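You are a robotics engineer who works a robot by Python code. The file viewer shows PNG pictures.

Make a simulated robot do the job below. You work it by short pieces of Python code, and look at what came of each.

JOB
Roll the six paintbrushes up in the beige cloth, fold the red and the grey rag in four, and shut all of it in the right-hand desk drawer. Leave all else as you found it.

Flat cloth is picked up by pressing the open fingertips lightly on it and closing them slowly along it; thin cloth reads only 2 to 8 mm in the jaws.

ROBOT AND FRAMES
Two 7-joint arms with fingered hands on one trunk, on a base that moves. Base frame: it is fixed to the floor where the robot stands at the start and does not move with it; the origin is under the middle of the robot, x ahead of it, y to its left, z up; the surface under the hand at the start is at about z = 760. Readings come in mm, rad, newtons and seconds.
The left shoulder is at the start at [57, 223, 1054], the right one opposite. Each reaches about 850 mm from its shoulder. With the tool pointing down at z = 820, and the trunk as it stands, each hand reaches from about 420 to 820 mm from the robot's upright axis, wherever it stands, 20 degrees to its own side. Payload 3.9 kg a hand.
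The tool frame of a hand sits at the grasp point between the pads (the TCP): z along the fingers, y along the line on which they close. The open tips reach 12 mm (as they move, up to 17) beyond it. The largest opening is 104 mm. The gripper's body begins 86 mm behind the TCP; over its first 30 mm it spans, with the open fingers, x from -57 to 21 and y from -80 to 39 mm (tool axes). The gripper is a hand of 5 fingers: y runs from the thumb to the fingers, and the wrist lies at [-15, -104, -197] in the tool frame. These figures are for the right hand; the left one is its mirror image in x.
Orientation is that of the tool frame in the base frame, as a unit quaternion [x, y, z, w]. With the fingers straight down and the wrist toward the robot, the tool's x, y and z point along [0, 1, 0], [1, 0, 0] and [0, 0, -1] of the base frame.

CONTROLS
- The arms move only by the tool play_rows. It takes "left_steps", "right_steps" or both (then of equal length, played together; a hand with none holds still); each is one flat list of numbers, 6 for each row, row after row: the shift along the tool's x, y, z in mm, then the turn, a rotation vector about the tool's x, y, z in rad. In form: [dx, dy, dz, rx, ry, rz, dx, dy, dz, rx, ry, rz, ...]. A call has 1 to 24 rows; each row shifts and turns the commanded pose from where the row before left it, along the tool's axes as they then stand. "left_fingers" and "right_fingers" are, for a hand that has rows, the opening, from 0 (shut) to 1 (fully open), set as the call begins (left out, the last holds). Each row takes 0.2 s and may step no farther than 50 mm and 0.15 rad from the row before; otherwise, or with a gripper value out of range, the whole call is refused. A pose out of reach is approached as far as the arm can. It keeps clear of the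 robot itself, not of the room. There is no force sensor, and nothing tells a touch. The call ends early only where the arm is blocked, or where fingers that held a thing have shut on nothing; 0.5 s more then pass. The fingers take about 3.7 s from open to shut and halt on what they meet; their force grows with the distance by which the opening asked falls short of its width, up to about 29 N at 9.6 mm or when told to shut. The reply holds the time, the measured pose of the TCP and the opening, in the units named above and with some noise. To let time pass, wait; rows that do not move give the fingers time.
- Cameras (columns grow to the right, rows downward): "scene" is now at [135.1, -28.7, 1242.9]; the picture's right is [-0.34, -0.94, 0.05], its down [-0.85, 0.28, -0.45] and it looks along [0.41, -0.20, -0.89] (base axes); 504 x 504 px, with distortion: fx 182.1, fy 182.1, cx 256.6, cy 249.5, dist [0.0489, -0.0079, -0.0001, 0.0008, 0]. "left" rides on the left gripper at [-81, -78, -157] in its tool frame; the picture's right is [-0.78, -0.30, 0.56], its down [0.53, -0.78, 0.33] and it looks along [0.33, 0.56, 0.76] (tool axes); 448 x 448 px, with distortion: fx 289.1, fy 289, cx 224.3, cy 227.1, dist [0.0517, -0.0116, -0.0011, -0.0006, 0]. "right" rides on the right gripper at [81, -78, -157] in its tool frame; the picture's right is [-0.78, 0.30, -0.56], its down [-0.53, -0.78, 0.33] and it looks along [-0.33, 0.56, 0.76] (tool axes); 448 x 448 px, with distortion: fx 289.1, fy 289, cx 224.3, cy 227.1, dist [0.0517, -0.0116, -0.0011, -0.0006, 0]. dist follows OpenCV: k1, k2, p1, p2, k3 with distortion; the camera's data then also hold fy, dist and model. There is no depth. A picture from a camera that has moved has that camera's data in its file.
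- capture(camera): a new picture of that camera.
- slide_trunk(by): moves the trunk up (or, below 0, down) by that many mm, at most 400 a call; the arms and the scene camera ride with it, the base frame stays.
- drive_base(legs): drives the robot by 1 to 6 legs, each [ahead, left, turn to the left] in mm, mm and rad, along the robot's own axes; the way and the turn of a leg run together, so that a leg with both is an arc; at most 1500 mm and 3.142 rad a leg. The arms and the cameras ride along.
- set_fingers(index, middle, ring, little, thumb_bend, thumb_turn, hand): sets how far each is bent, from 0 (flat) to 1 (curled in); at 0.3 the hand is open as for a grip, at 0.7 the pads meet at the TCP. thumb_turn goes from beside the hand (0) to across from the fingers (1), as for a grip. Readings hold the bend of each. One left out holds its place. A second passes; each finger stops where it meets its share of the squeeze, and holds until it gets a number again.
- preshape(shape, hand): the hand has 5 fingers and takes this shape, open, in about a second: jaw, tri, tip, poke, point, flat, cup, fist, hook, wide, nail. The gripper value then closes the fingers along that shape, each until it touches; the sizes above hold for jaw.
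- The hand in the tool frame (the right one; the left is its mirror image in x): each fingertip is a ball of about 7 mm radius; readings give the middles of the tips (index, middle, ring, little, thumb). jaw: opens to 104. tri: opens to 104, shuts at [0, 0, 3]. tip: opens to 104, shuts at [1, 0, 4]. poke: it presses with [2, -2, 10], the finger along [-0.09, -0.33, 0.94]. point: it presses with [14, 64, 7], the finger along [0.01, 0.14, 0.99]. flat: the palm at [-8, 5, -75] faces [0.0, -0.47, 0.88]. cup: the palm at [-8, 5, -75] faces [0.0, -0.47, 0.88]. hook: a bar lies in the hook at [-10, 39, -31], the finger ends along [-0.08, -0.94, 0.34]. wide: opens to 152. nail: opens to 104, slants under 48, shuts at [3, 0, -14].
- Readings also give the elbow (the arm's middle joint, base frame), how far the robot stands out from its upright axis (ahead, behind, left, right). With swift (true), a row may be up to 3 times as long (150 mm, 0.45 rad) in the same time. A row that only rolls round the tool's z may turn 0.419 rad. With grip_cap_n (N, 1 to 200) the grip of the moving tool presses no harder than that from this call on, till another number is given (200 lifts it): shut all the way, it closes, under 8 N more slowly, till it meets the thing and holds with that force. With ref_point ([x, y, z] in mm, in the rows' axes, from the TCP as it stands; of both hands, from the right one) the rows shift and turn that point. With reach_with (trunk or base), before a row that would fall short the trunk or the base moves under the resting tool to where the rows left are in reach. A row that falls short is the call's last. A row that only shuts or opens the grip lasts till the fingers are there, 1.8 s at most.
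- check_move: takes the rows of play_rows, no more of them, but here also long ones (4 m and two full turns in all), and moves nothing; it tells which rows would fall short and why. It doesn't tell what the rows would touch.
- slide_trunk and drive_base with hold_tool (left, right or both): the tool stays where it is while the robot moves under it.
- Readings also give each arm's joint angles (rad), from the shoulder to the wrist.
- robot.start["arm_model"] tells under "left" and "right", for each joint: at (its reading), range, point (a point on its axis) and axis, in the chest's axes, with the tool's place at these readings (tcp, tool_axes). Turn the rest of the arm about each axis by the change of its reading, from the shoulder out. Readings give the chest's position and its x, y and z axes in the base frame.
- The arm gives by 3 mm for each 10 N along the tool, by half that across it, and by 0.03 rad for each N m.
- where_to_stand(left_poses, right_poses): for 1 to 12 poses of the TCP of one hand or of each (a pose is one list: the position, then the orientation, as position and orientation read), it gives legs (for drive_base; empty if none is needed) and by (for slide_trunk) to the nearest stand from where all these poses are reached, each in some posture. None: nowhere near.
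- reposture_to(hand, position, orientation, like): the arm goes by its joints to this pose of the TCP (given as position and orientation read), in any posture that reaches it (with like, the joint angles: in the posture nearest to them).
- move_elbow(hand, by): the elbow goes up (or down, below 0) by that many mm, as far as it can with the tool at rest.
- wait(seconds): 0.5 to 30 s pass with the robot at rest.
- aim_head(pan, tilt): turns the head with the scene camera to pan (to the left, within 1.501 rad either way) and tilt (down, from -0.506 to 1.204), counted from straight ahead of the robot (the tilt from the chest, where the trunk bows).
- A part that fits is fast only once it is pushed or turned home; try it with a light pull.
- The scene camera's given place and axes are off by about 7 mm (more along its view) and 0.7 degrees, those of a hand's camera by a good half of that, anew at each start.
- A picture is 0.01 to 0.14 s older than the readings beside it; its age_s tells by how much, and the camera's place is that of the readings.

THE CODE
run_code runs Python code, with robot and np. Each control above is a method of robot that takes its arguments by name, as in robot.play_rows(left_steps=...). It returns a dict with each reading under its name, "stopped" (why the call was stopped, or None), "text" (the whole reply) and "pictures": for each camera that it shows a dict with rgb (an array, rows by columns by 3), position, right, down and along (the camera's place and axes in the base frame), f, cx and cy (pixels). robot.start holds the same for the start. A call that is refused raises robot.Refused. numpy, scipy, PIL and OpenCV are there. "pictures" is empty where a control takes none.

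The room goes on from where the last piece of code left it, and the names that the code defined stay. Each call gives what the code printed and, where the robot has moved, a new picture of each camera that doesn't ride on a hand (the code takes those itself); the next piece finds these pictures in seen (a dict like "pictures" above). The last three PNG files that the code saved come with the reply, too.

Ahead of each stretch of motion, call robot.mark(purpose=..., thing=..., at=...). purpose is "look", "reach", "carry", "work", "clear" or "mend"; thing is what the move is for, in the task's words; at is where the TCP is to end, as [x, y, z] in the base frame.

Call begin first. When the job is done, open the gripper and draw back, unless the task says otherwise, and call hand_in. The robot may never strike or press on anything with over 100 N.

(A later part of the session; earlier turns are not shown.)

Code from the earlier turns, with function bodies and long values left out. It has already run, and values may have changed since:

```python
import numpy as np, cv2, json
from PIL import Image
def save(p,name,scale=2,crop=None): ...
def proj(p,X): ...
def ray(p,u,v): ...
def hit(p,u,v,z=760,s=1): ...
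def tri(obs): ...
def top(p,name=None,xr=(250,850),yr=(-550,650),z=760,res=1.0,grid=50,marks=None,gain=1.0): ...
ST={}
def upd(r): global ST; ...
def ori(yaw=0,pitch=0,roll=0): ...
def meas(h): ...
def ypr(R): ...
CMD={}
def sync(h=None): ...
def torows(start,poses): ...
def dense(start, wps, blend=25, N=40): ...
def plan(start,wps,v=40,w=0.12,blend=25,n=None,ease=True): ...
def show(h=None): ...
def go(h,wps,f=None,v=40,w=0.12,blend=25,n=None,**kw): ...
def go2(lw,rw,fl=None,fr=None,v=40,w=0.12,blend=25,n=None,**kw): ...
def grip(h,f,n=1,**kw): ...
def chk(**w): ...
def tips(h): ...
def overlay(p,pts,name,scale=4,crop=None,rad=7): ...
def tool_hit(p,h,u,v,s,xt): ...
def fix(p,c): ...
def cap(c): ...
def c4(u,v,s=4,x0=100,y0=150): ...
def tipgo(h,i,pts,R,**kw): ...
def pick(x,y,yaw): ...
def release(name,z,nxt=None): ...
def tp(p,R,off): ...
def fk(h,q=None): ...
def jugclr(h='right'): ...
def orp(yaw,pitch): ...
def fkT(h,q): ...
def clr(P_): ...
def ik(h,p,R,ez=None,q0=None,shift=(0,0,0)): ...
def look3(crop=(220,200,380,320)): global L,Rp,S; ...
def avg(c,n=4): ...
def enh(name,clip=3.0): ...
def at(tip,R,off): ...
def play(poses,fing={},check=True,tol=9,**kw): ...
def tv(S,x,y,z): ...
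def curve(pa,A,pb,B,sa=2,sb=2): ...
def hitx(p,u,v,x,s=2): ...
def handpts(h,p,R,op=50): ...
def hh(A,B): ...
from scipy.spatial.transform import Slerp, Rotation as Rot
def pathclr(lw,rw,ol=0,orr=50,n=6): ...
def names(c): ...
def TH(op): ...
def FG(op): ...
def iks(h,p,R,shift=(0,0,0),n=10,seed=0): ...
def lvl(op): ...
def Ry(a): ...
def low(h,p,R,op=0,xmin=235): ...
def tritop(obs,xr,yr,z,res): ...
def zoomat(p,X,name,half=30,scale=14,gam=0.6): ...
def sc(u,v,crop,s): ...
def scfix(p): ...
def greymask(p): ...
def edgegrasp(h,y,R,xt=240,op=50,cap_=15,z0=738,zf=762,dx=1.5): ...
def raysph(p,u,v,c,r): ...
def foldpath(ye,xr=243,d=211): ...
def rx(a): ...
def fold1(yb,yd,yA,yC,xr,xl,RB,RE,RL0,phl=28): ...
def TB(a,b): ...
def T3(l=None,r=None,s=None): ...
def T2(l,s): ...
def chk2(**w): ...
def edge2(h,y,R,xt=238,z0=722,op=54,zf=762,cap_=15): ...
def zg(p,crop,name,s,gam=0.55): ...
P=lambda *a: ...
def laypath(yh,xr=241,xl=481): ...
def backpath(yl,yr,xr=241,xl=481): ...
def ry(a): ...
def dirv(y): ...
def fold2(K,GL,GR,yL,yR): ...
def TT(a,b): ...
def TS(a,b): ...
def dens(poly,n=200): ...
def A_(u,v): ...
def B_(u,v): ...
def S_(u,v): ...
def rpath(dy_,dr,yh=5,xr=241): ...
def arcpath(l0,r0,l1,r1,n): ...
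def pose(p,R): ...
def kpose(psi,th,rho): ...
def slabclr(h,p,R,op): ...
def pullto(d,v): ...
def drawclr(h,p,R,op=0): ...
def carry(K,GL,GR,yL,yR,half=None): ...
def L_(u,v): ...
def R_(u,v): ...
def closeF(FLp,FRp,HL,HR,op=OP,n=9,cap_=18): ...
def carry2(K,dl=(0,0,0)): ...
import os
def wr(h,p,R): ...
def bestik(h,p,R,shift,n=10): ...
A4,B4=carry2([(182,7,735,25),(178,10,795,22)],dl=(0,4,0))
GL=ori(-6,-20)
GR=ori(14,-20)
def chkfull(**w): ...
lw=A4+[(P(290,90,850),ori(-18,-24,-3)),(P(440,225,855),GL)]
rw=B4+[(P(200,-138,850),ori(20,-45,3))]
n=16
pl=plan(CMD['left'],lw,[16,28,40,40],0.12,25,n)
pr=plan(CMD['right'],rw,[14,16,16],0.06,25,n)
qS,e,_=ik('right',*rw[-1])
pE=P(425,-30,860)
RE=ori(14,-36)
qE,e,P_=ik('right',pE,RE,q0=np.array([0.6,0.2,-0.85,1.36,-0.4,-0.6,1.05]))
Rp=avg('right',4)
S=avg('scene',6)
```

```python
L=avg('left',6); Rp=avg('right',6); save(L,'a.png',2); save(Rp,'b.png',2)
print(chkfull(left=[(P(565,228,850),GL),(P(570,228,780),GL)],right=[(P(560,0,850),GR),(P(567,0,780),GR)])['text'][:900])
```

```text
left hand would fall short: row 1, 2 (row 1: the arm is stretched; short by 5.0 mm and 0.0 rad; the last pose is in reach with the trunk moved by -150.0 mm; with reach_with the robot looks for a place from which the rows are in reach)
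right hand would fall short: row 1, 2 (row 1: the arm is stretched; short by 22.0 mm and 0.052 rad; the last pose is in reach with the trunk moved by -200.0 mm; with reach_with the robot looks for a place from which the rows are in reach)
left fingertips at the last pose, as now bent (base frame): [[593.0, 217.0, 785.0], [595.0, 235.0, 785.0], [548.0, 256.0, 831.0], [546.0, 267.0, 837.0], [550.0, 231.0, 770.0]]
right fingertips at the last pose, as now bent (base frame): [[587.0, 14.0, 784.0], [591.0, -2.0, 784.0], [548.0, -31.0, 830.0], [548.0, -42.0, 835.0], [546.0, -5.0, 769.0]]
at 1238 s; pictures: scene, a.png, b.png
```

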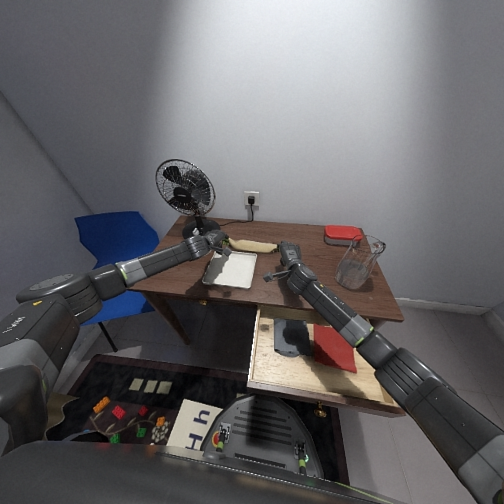

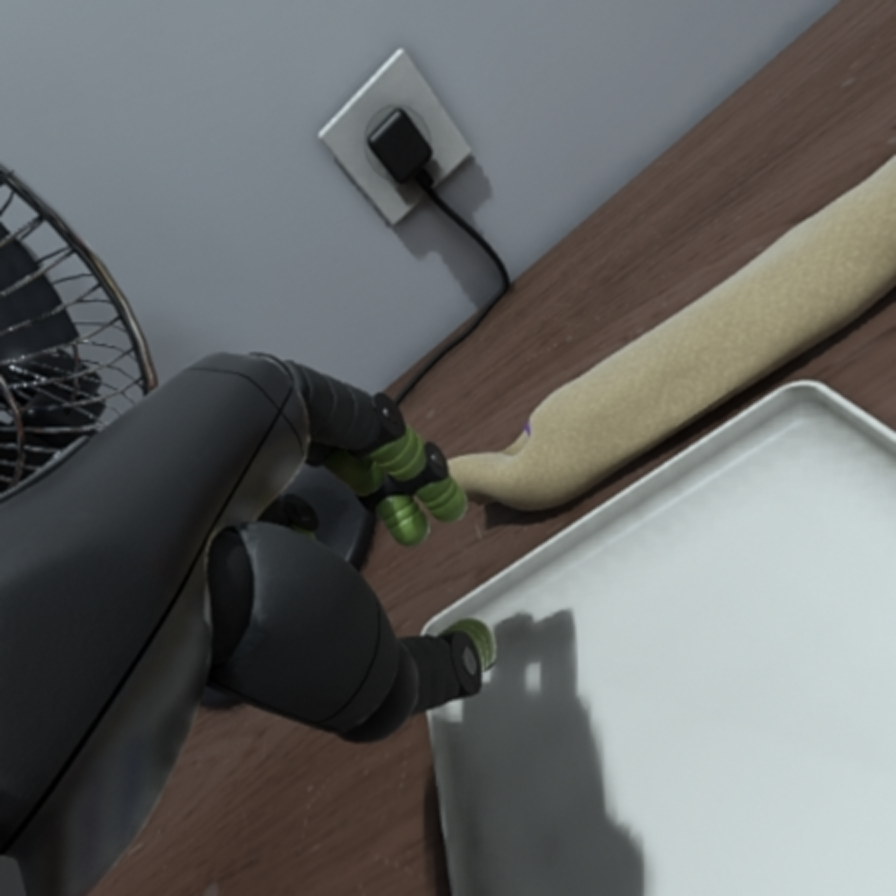

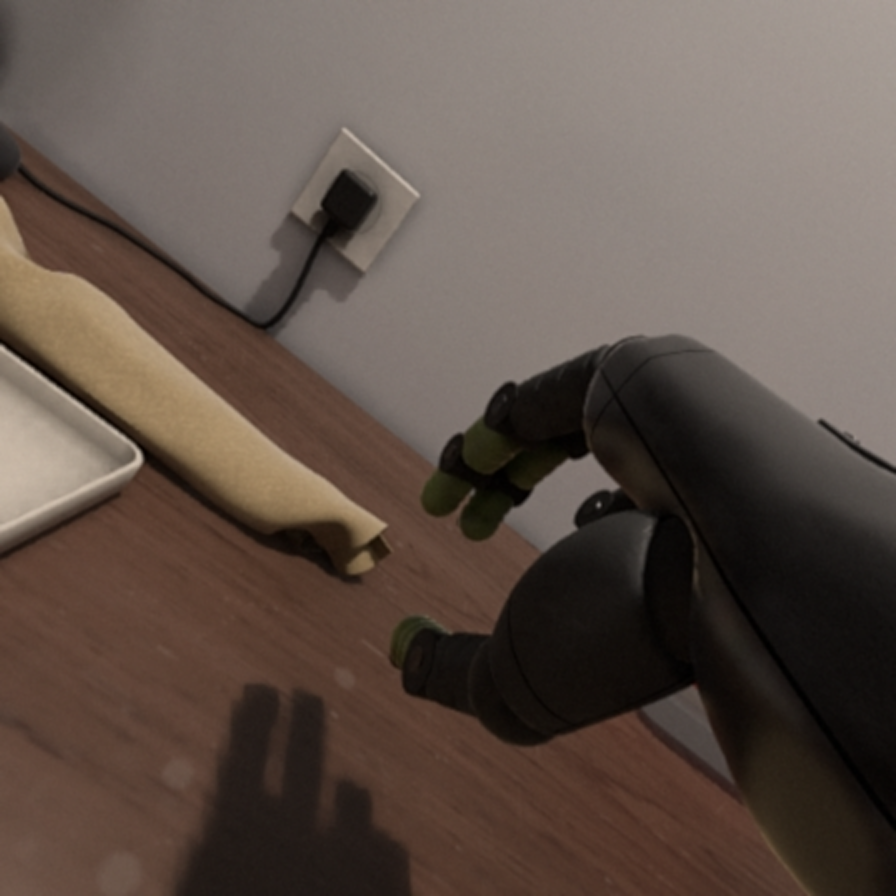

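```python
lw=[(P(535,228,850),ori(-8,-20))]; rw=[(P(532,-5,850),ori(12,-26))]
print(chk2(left=lw,right=rw))
q,e,P_=ik('right',*rw[0],shift=(55,0,-215)); print(np.round(q,2),e,np.round(P_[3]),clr(P_))
go2(lw,rw,fl=0.62,fr=0.62,v=25,w=0.06)
r=upd(robot.slide_trunk(by=-215,hold_tool='both')); print(r['text'][:200]); show(); print(ST['chest position'],ST['stands out'])
L=avg('left',6); Rp=avg('right',6); save(L,'a.png',2); save(Rp,'b.png',2)
```

```text
every row is in reach
[ 1.12  0.1  -0.81  1.33  0.22 -1.13  0.64] 0.0014975808025910209 [ 168. -256.  856.] 111
t: 1245.2
left_position: [535.7, 228.1, 852.4]
left_orientation: [0.743, 0.646, 0.114, 0.132]
left_opening: 64.2
left_shape: tri
left_bend: [0.45, 0.45, 0.95, 0.96, 0.46, 1.0]
left_fingertips: [[-9.0,
left [535.7 228.1 852.4] [ -8.  -20.1  -0.1] err [0.7 0.1 2.4] open 64.2 elbow [120.0, 432.0, 958.0] q [ 1.79  0.82 -1.38  1.48  0.94 -0.86  0.7 ]
right [532.2  -4.9 851.4] [ 12.1 -26.3  -0.3] err [0.2 0.1 1.4] open 63.7 elbow [187.0, -278.0, 855.0] q [ 1.45  0.16 -0.91  1.41  0.29 -1.19  0.74]
[-152.1, -16.4, 986.7] [800.0, 440.0, 520.0, 340.0]
at 1245 s; pictures: scene, a.png, b.png
```

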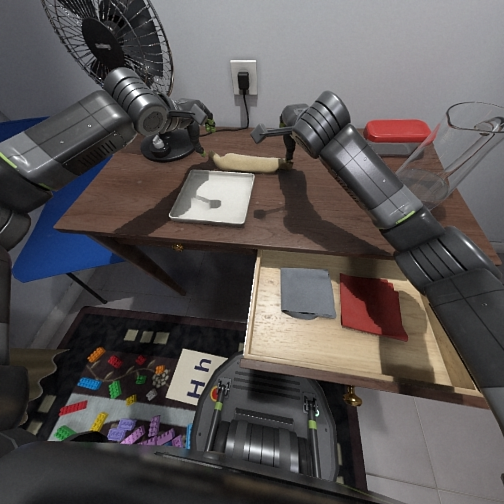

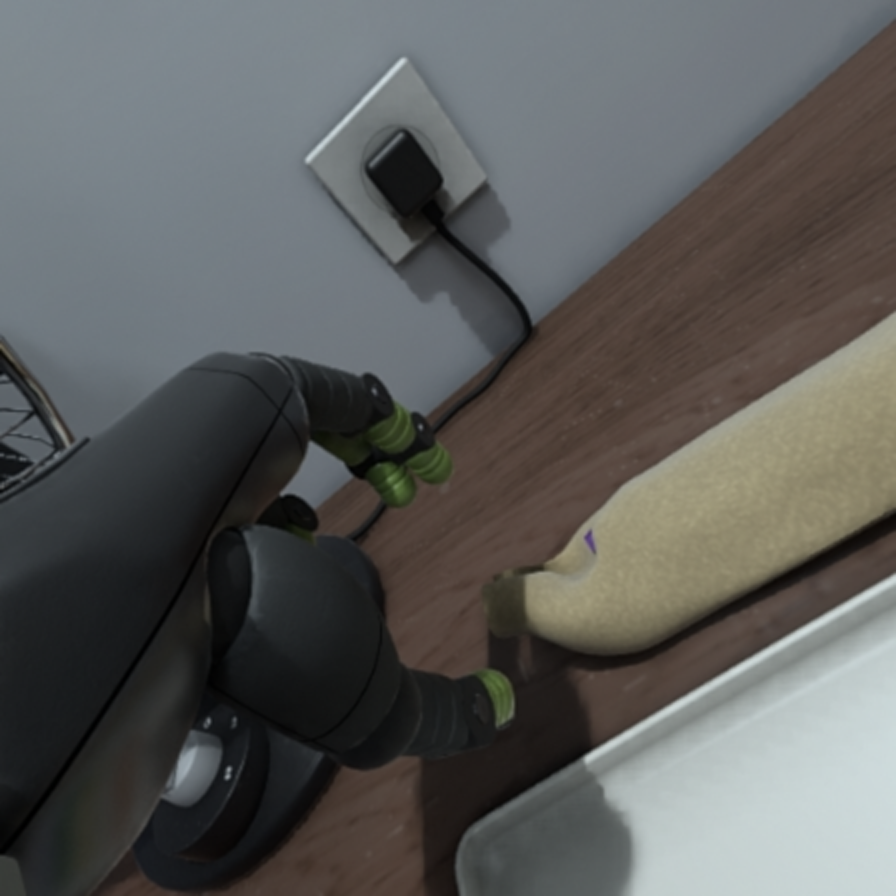

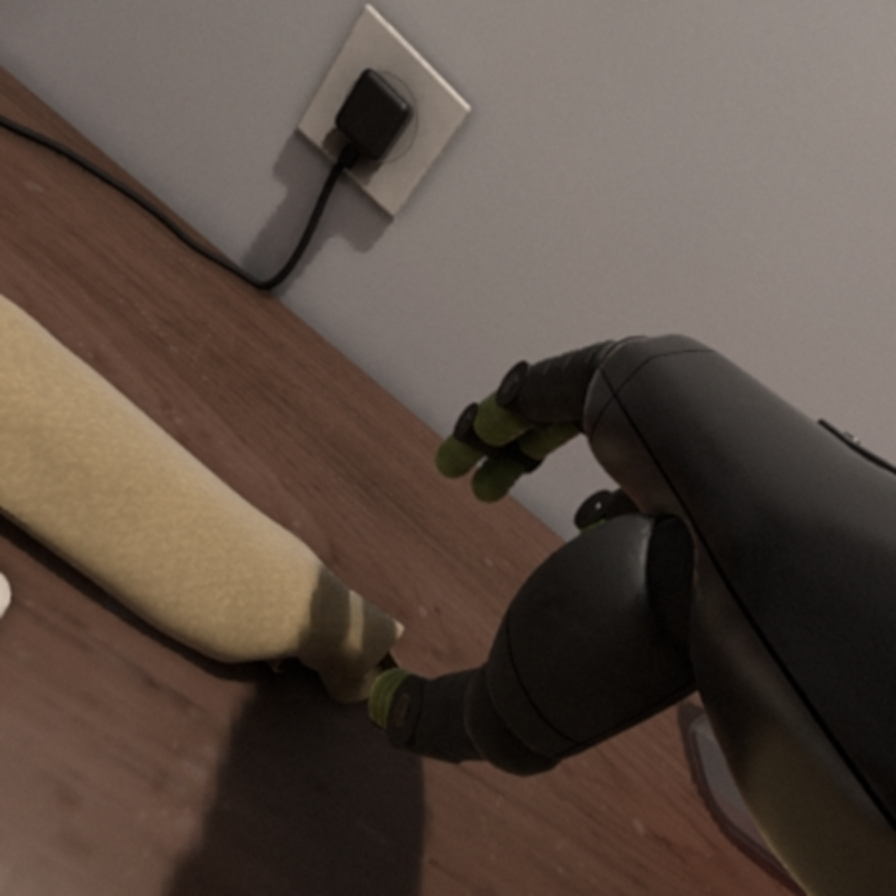

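```python
S=avg('scene',8)
top(L,'t0.png',(490,640),(140,300),775,0.25,10); top(Rp,'t1.png',(490,640),(-60,100),775,0.25,10)
Image.fromarray(np.hstack([np.array(Image.open('t0.png')),np.array(Image.open('t1.png'))])).save('a.png'); os.remove('t0.png'); os.remove('t1.png')
zg(Rp,(80,250,230,380),'b.png',7,0.5); save(S,'c.png',10,(195,130,310,190))
```

```text
at 1245 s; pictures: a.png, b.png, c.png
```

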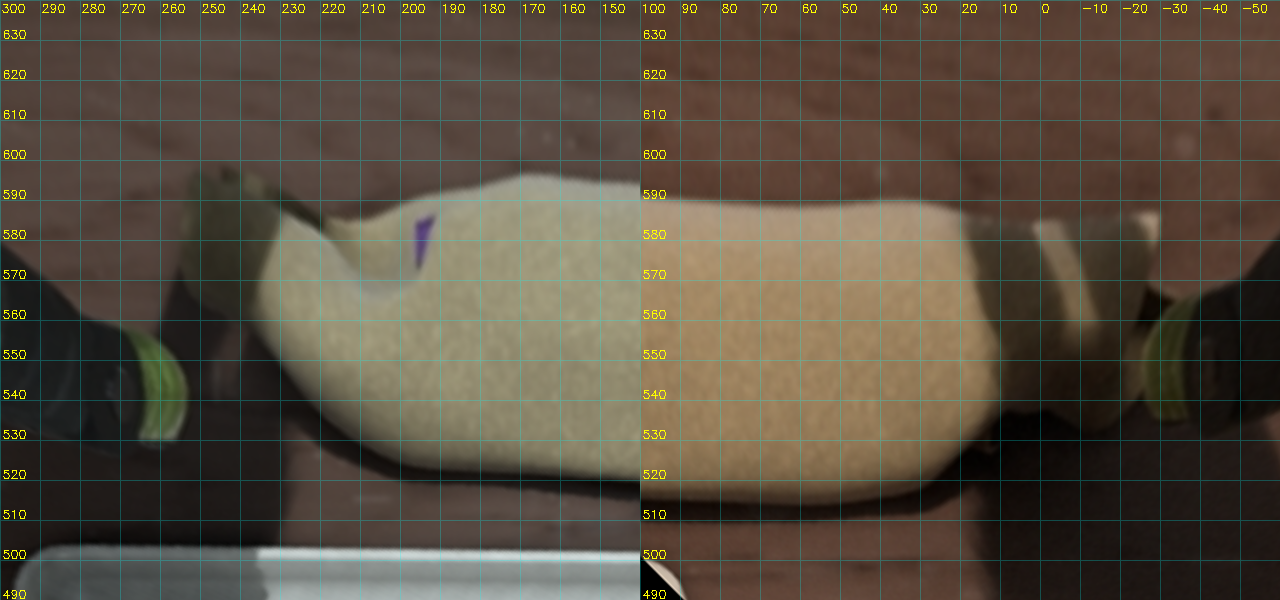

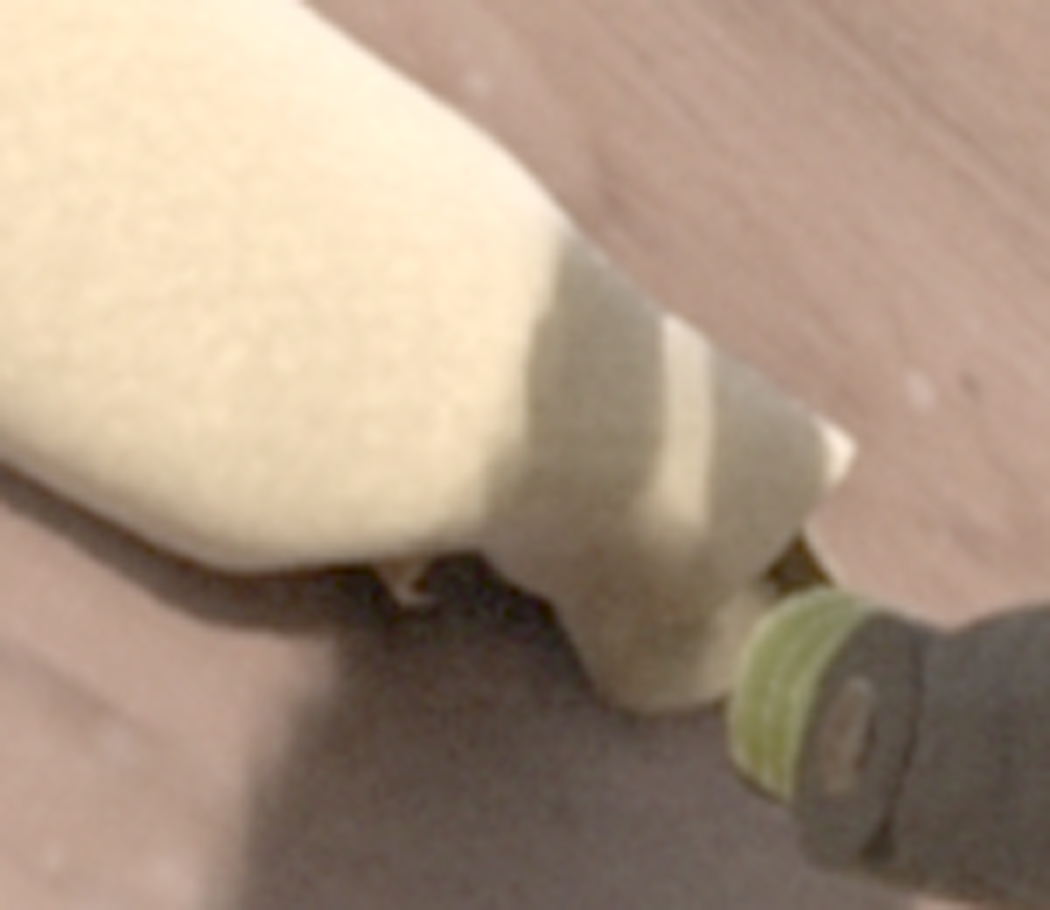

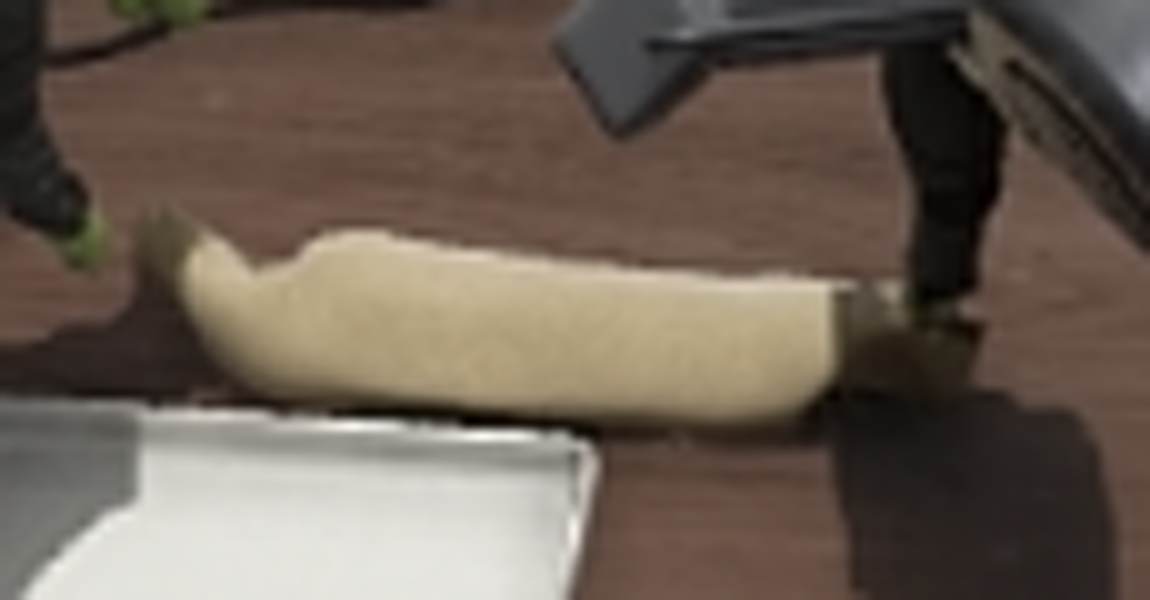

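```python
def sp(u,v): return (195+(u+.5)/10-.5,130+(v+.5)/10-.5)
print('left tip',tri([(L,505,572,2),(S,*sp(158,208),1)]))
print('left tip low',tri([(L,487,615,2),(S,*sp(138,265),1)]))
print('notch',tri([(L,565,577,2),(S,*sp(255,272),1)]))
print('hump',tri([(L,630,481,2),(S,*sp(335,232),1)]))
print('tray corner',tri([(Rp,8,588,2),(S,*sp(597,450),1)]))
print('right low',tri([(Rp,352,702,2),(S,*sp(950,395),1)]))
GL=ori(-16,-4); GR=ori(4,-4)
lw=[(P(562,227,822),ori(-14,-8)),(P(564,226,777),GL)]; rw=[(P(556,-2,822),ori(7,-9)),(P(558,-2,773),GR)]
print(chkfull(left=lw,right=rw)['text'])
q,e,P_=ik('right',*rw[-1]); print(np.round(q,2),e,np.round(P_[3]),clr(P_)); print(min(pathclr(lw,rw,64,64)))
def mark(p,pts,name,s=2):
    im=cv2.resize(p['rgb'],None,fx=s,fy=s,interpolation=cv2.INTER_CUBIC)
    for X in pts:
        u,v=proj(p,np.array(X,float)); cv2.circle(im,(int((u+.5)*s),int((v+.5)*s)),14,(0,255,255),1)
    Image.fromarray(im).save(name)
mark(L,[lw[-1][0]+GL.apply(o) for o in ([-6,39,3],[11,39,3],[0,-39,3],[0,0,3])],'a.png'); mark(Rp,[rw[-1][0]+GR.apply(o) for o in ([6,39,3],[-11,39,3],[0,-39,3],[0,0,3])],'b.png')
```

```text
left tip (array([530.24657331, 220.64053991, 836.06317289]), [8.106615234747578, 8.10661523474748])
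left tip low (array([561.19775111, 249.93257021, 794.17937585]), [5.224936002289047, 5.224936002289061])
notch (array([542.85218436, 205.82444598, 806.73040739]), [2.2628797421805076, 2.2628797421803455])
hump (array([526.79322961, 167.99249754, 836.76285036]), [6.9593506537657275, 6.959350653765573])
tray corner (array([487.88180495,  89.83086929, 790.68851336]), [0.1876086592604515, 0.18760865926037346])
right low (array([525.55782832, -15.47554903, 788.09282227]), [0.3937946731550376, 0.3937946731549588])
every row is in reach
left fingertips at the last pose, as now bent (base frame): [[601.0, 207.0, 777.0], [606.0, 225.0, 777.0], [562.0, 254.0, 833.0], [563.0, 265.0, 839.0], [527.0, 238.0, 772.0]]
right fingertips at the last pose, as now bent (base frame): [[596.0, 10.0, 772.0], [599.0, -7.0, 772.0], [549.0, -28.0, 828.0], [548.0, -39.0, 834.0], [518.0, -5.0, 767.0]]
[ 1.58 -0.06 -0.87  0.84  0.44 -1.27  0.63] 0.0019325087962333333 [ 206. -202.  889.] 107
48
at 1245 s; pictures: scene, a.png, b.png
```

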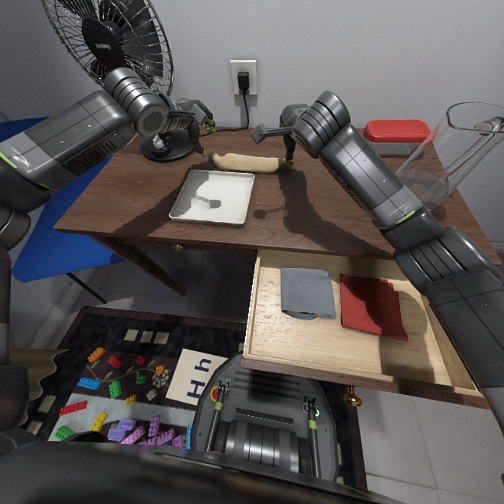

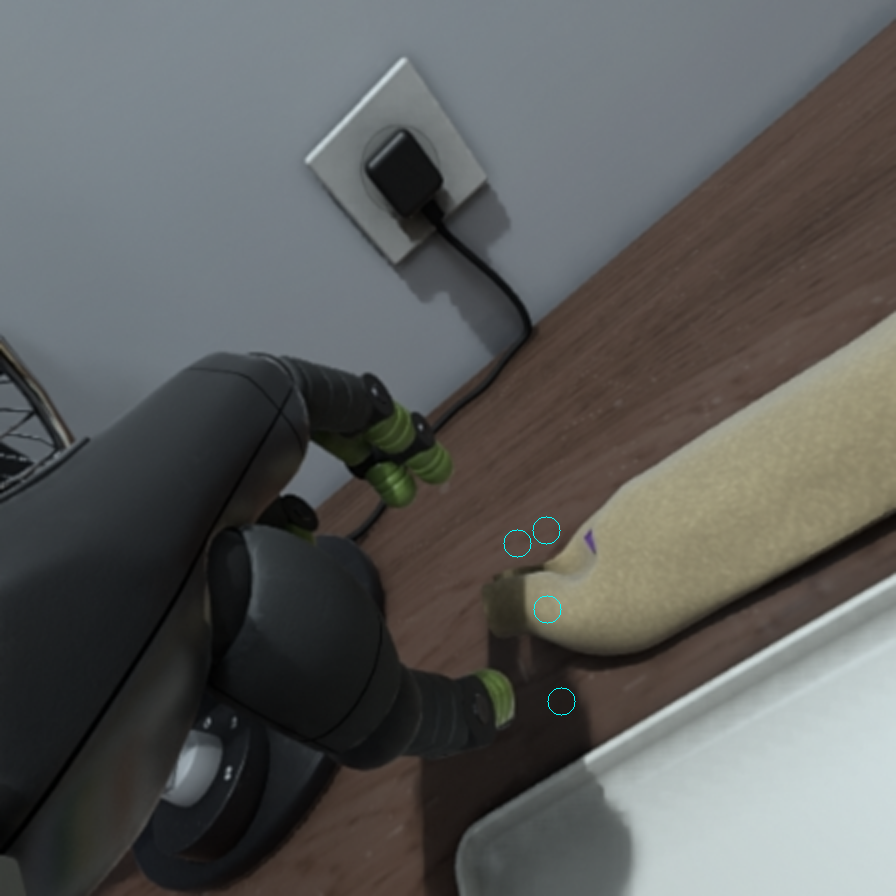

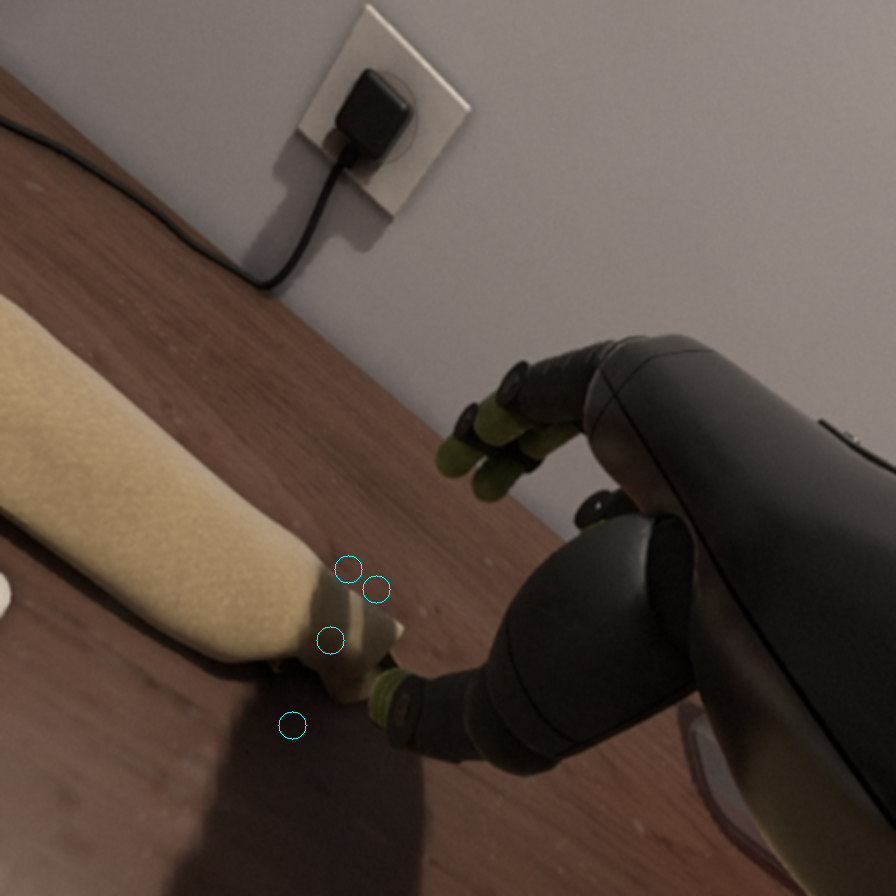

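```python
GL=ori(-13,-3); GR=ori(4,-3)
lw=[(P(564,228,836),ori(-12,-9)),(P(566,228,777),GL)]; rw=[(P(557,-2,832),ori(7,-11)),(P(559,-2,773.5),GR)]
print(chk2(left=lw,right=rw))
go2(lw,rw,v=[14,12],w=0.08,blend=15)
show()
for h in ('left','right'): print(tips(h)[[0,1,4]].tolist())
look3((185,120,320,200))
```

```text
every row is in reach
left [567.2 228.7 777.4] [-12.9  -3.1  -0.1] err [1.2 0.7 0.4] open 64.2 elbow [168.0, 366.0, 947.0] q [ 1.77  0.57 -1.38  0.98  1.3  -0.95  0.21]
right [559.8  -1.1 773.5] [ 3.8 -2.9 -0.3] err [0.8 0.9 0. ] open 63.7 elbow [205.0, -207.0, 915.0] q [ 1.66 -0.05 -1.08  0.76  0.63 -1.2   0.69]
[[603.4, 211.1, 775.7], [606.5, 228.0, 775.9], [528.3, 237.3, 771.6]]
[[598.0, 10.7, 771.9], [600.5, -6.3, 771.8], [519.7, -3.9, 768.7]]
at 1248 s; pictures: scene, a.png, b.png, c.png
```

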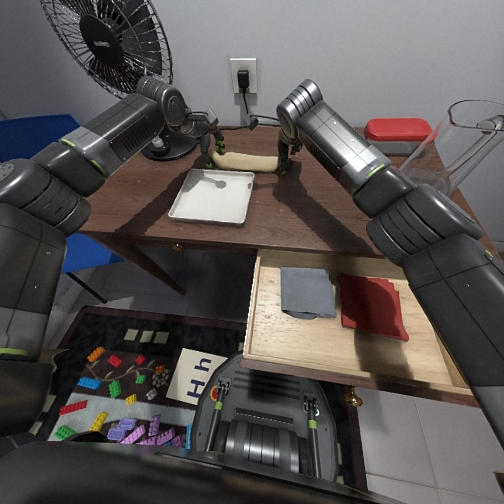

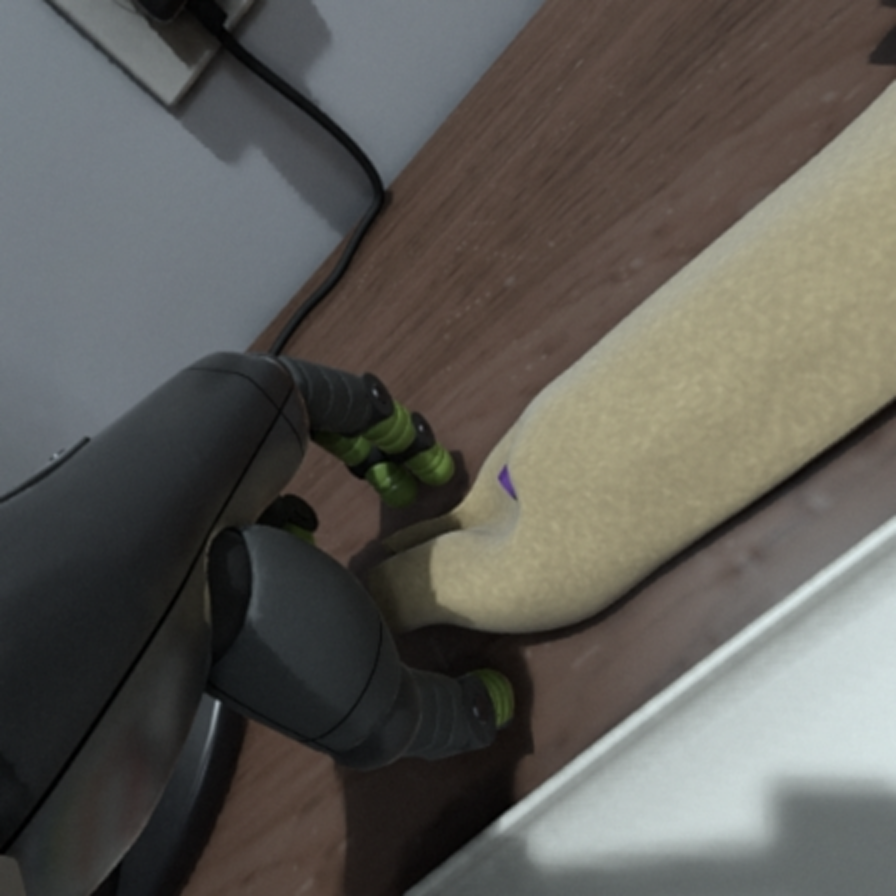

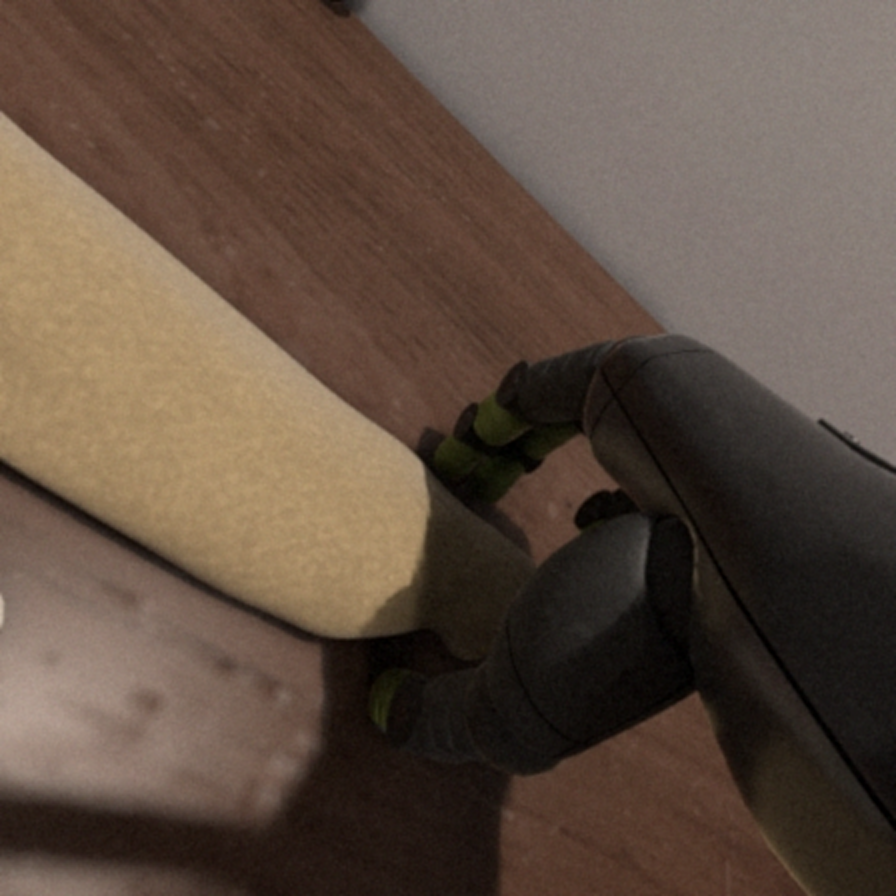

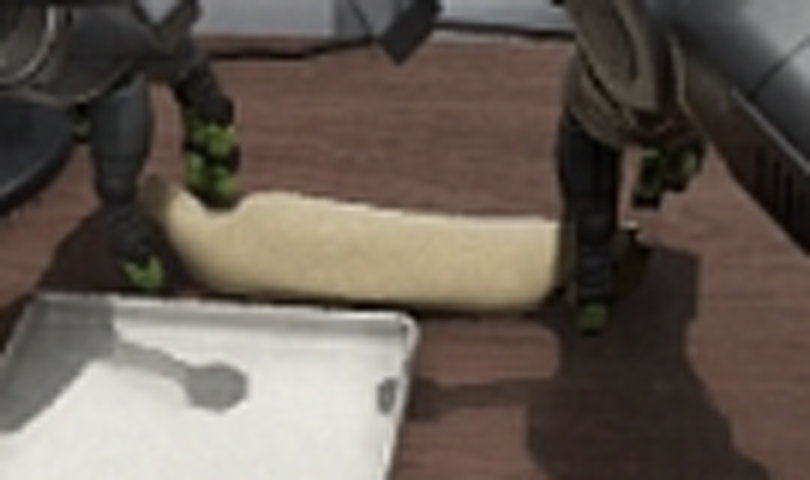

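```python
play({'left':[CMD['left']]*13,'right':[CMD['right']]*13},{'left':0,'right':0},grip_cap_n=20)
show()
for h in ('left','right'):
    T=tips(h); print(T[[0,1,4]].tolist(),np.linalg.norm(T[:2]-T[4],axis=1))
look3((185,120,320,200))
```

```text
left [567.2 228.4 778.3] [-12.9  -3.2  -0.2] err [1.2 0.4 1.3] open 0.0 elbow [168.0, 366.0, 948.0] q [ 1.77  0.57 -1.38  0.98  1.3  -0.95  0.21]
right [559.5  -1.3 773.3] [ 3.8 -2.9 -0.3] err [ 0.5  0.7 -0.2] open 0.0 elbow [205.0, -207.0, 915.0] q [ 1.66 -0.05 -1.08  0.77  0.63 -1.2   0.69]
[[565.5, 221.0, 775.3], [572.0, 234.7, 773.8], [556.4, 232.2, 774.1]] [14.48067678 15.80189862]
[[561.2, 9.0, 769.4], [561.8, -10.1, 767.8], [547.9, -1.2, 769.8]] [16.76573887 16.62588344]
at 1254 s; pictures: scene, a.png, b.png, c.png
```

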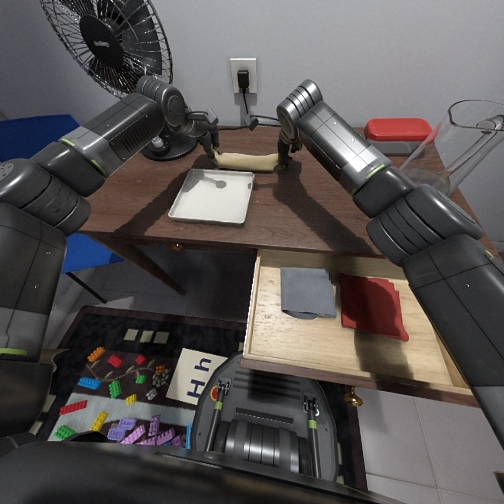

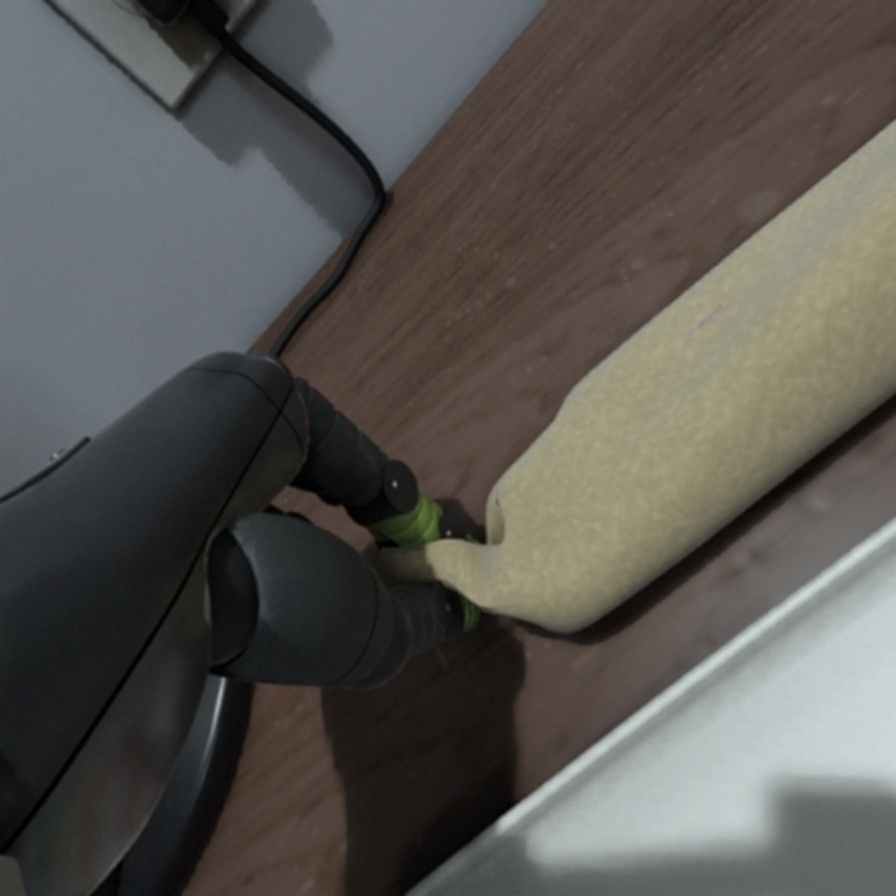

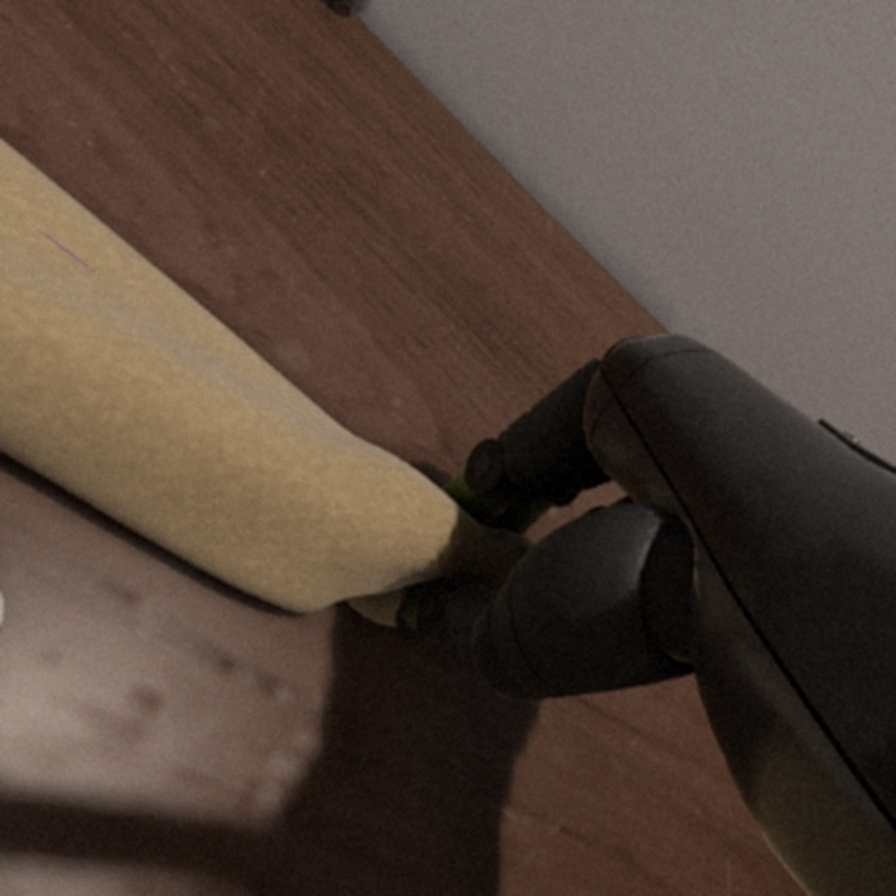

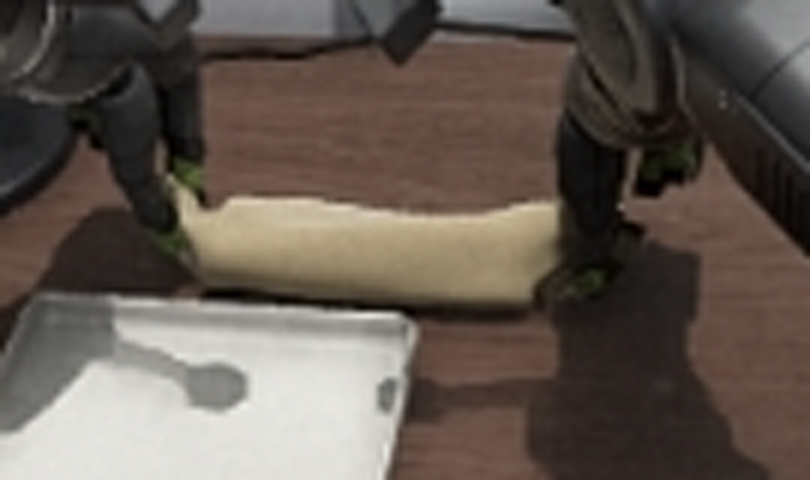

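```python
pL0,pR0=CMD['left'][0].copy(),CMD['right'][0].copy()
def rollp(K):
    A=[];B=[]
    for x,dy,z,t in K:
        Q=Rot.from_euler('y',t,degrees=True)
        A.append((P(x+3,pL0[1]+dy,z+2),Q*GL)); B.append((P(x,pR0[1]+dy,z),Q*GR))
    return A,B
A,B=rollp([(560,0,792,0),(553,0,835,0),(535,-4,855,0)])
print(chk2(left=A,right=B))
robot.mark(purpose='carry',thing='roll of paintbrushes in the beige cloth',at=[72.,-278.,676.])
go2(A,B,v=[6,10,12],blend=12)
show()
for h in ('left','right'):
    T=tips(h); print(T[[0,1,4]].tolist(),np.linalg.norm(T[:2]-T[4],axis=1))
look3((175,90,325,200))
```

```text
every row is in reach
left [539.  224.4 857.6] [-12.9  -3.2  -0. ] err [1.  0.4 0.6] open 0.0 elbow [155.0, 387.0, 986.0] q [ 1.9   0.65 -1.39  1.14  1.32 -1.1   0.3 ]
right [535.8  -5.5 855. ] [ 3.8 -3.  -0.2] err [0.8 0.5 0. ] open 0.0 elbow [211.0, -237.0, 969.0] q [ 1.83  0.05 -1.22  0.94  0.84 -1.33  0.78]
[[537.3, 217.0, 854.6], [543.9, 232.9, 853.1], [528.3, 228.9, 853.1]] [14.99533261 16.10465771]
[[537.5, 4.8, 851.1], [538.1, -14.3, 849.5], [524.2, -5.4, 851.5]] [16.76573887 16.62588344]
at 1258 s; pictures: scene, a.png, b.png, c.png
```

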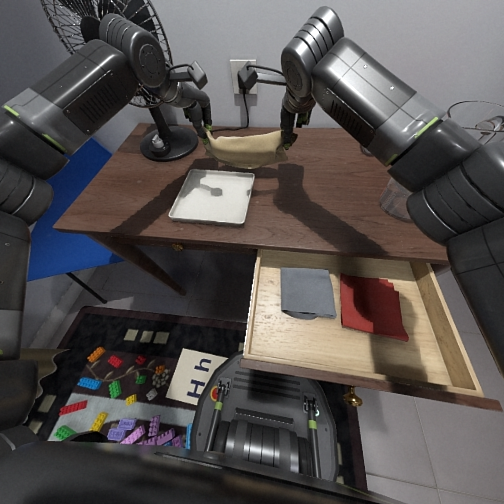

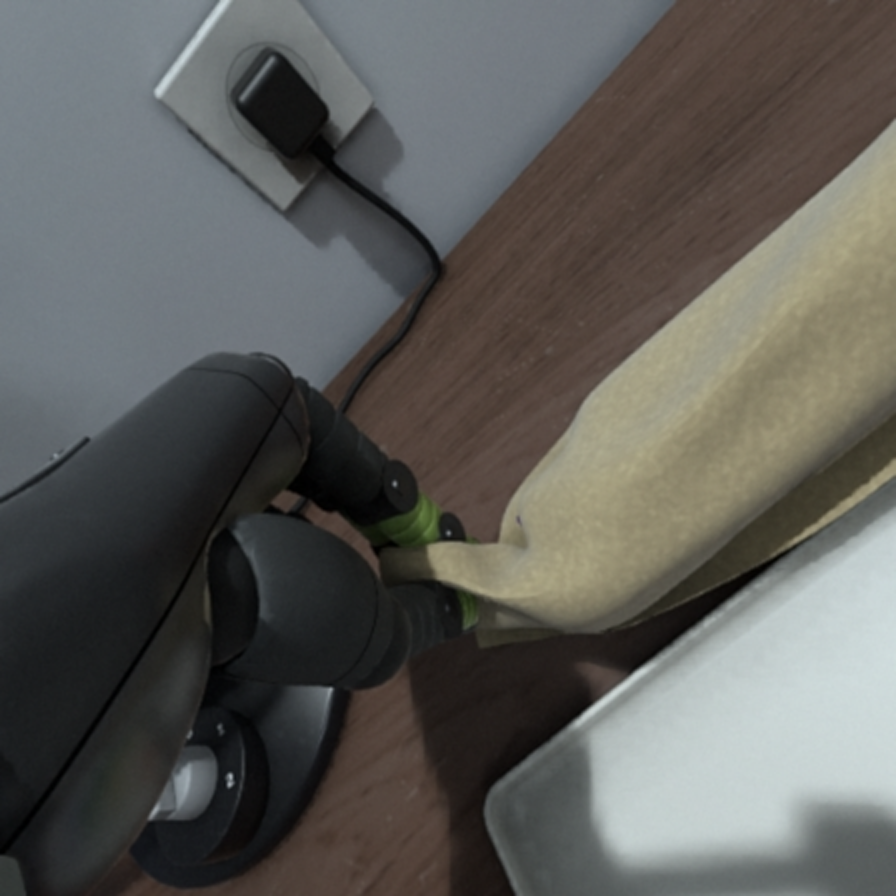

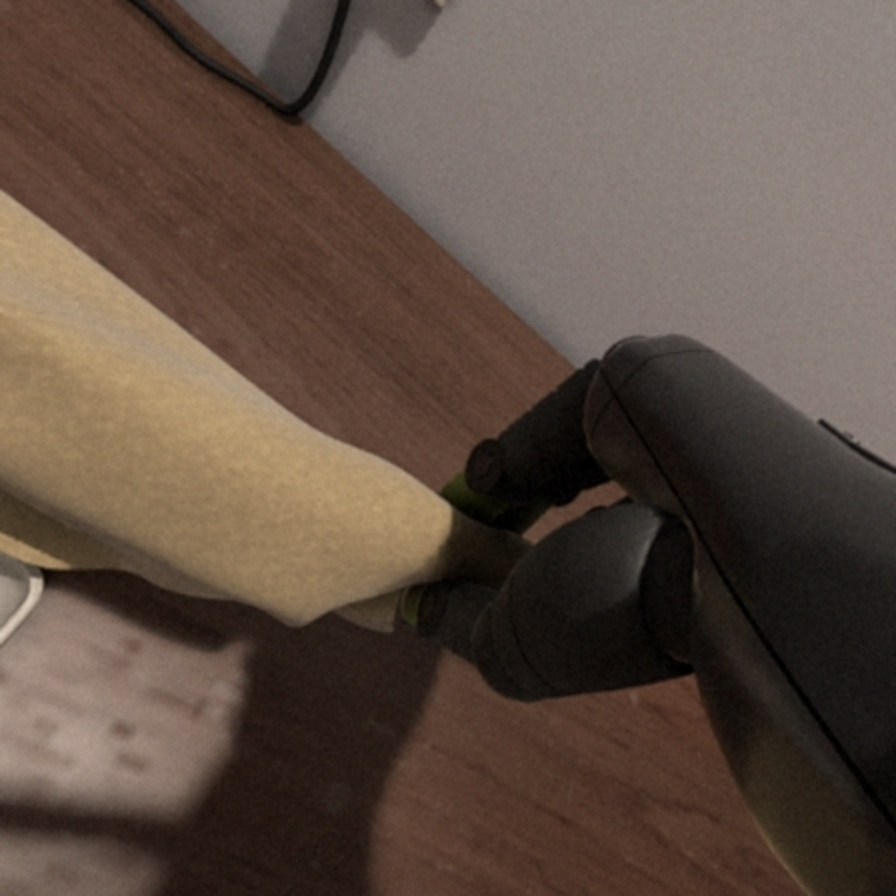

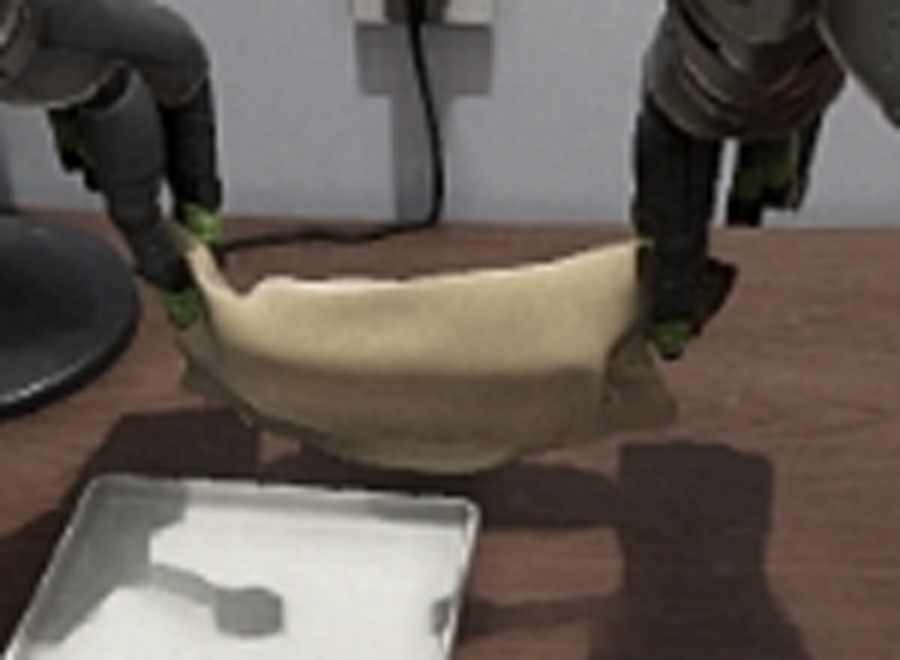

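```python
L=avg('left',6); Rp=avg('right',6); S=avg('scene',8)
for h in ('left','right'): print((proj(S,tips(h)[4])-np.array([175,90])+.5)*6)
def sp(u,v): return (175+(u+.5)/6-.5,90+(v+.5)/6-.5)
uv=[(proj(S,tips(h)[4])-np.array([175,90])+.5)*6 for h in ('left','right')]
d=((uv[0]-[182,308])+(uv[1]-[668,338]))/2/6; print(d)
S2=dict(S); S2['cx']=S['cx']-d[0]; S2['cy']=S['cy']-d[1]
print('L corner',tri([(L,480,647,2),(S2,*sp(182,385),1)])); print('R corner',tri([(Rp,393,632,2),(S2,*sp(675,420),1)]))
print('R bulge',tri([(Rp,300,626,2),(S2,*sp(603,385),1)]))
print('hem',tri([(Rp,70,571,2),(S2,*sp(495,468),1)]), tri([(L,790,548,2),(S2,*sp(385,465),1)]))
zg(L,(200,180,448,360),'a.png',5,0.7); zg(Rp,(0,200,248,360),'b.png',5,0.7); save(S,'c.png',10,(195,115,305,185))
```

```text
[202.52549497 321.93700433]
[684.58672811 352.47331777]
[3.09268526 2.36752684]
L corner (array([534.0728768 , 245.203944  , 809.31572309]), [1.0954927375695127, 1.09549273756945])
R corner (array([528.64314754, -15.71657869, 808.85272071]), [1.1765712078150192, 1.1765712078149653])
R bulge (array([504.16143714,  22.99167562, 839.41104635]), [1.990990646147414, 1.9909906461473172])
hem (array([497.12017216,  78.60905565, 798.54609191]), [6.186890266210778, 6.186890266210797]) (array([499.48167168, 135.45332658, 792.61802229]), [5.459457037813198, 5.4594570378132365])
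at 1266 s; pictures: a.png, b.png, c.png
```

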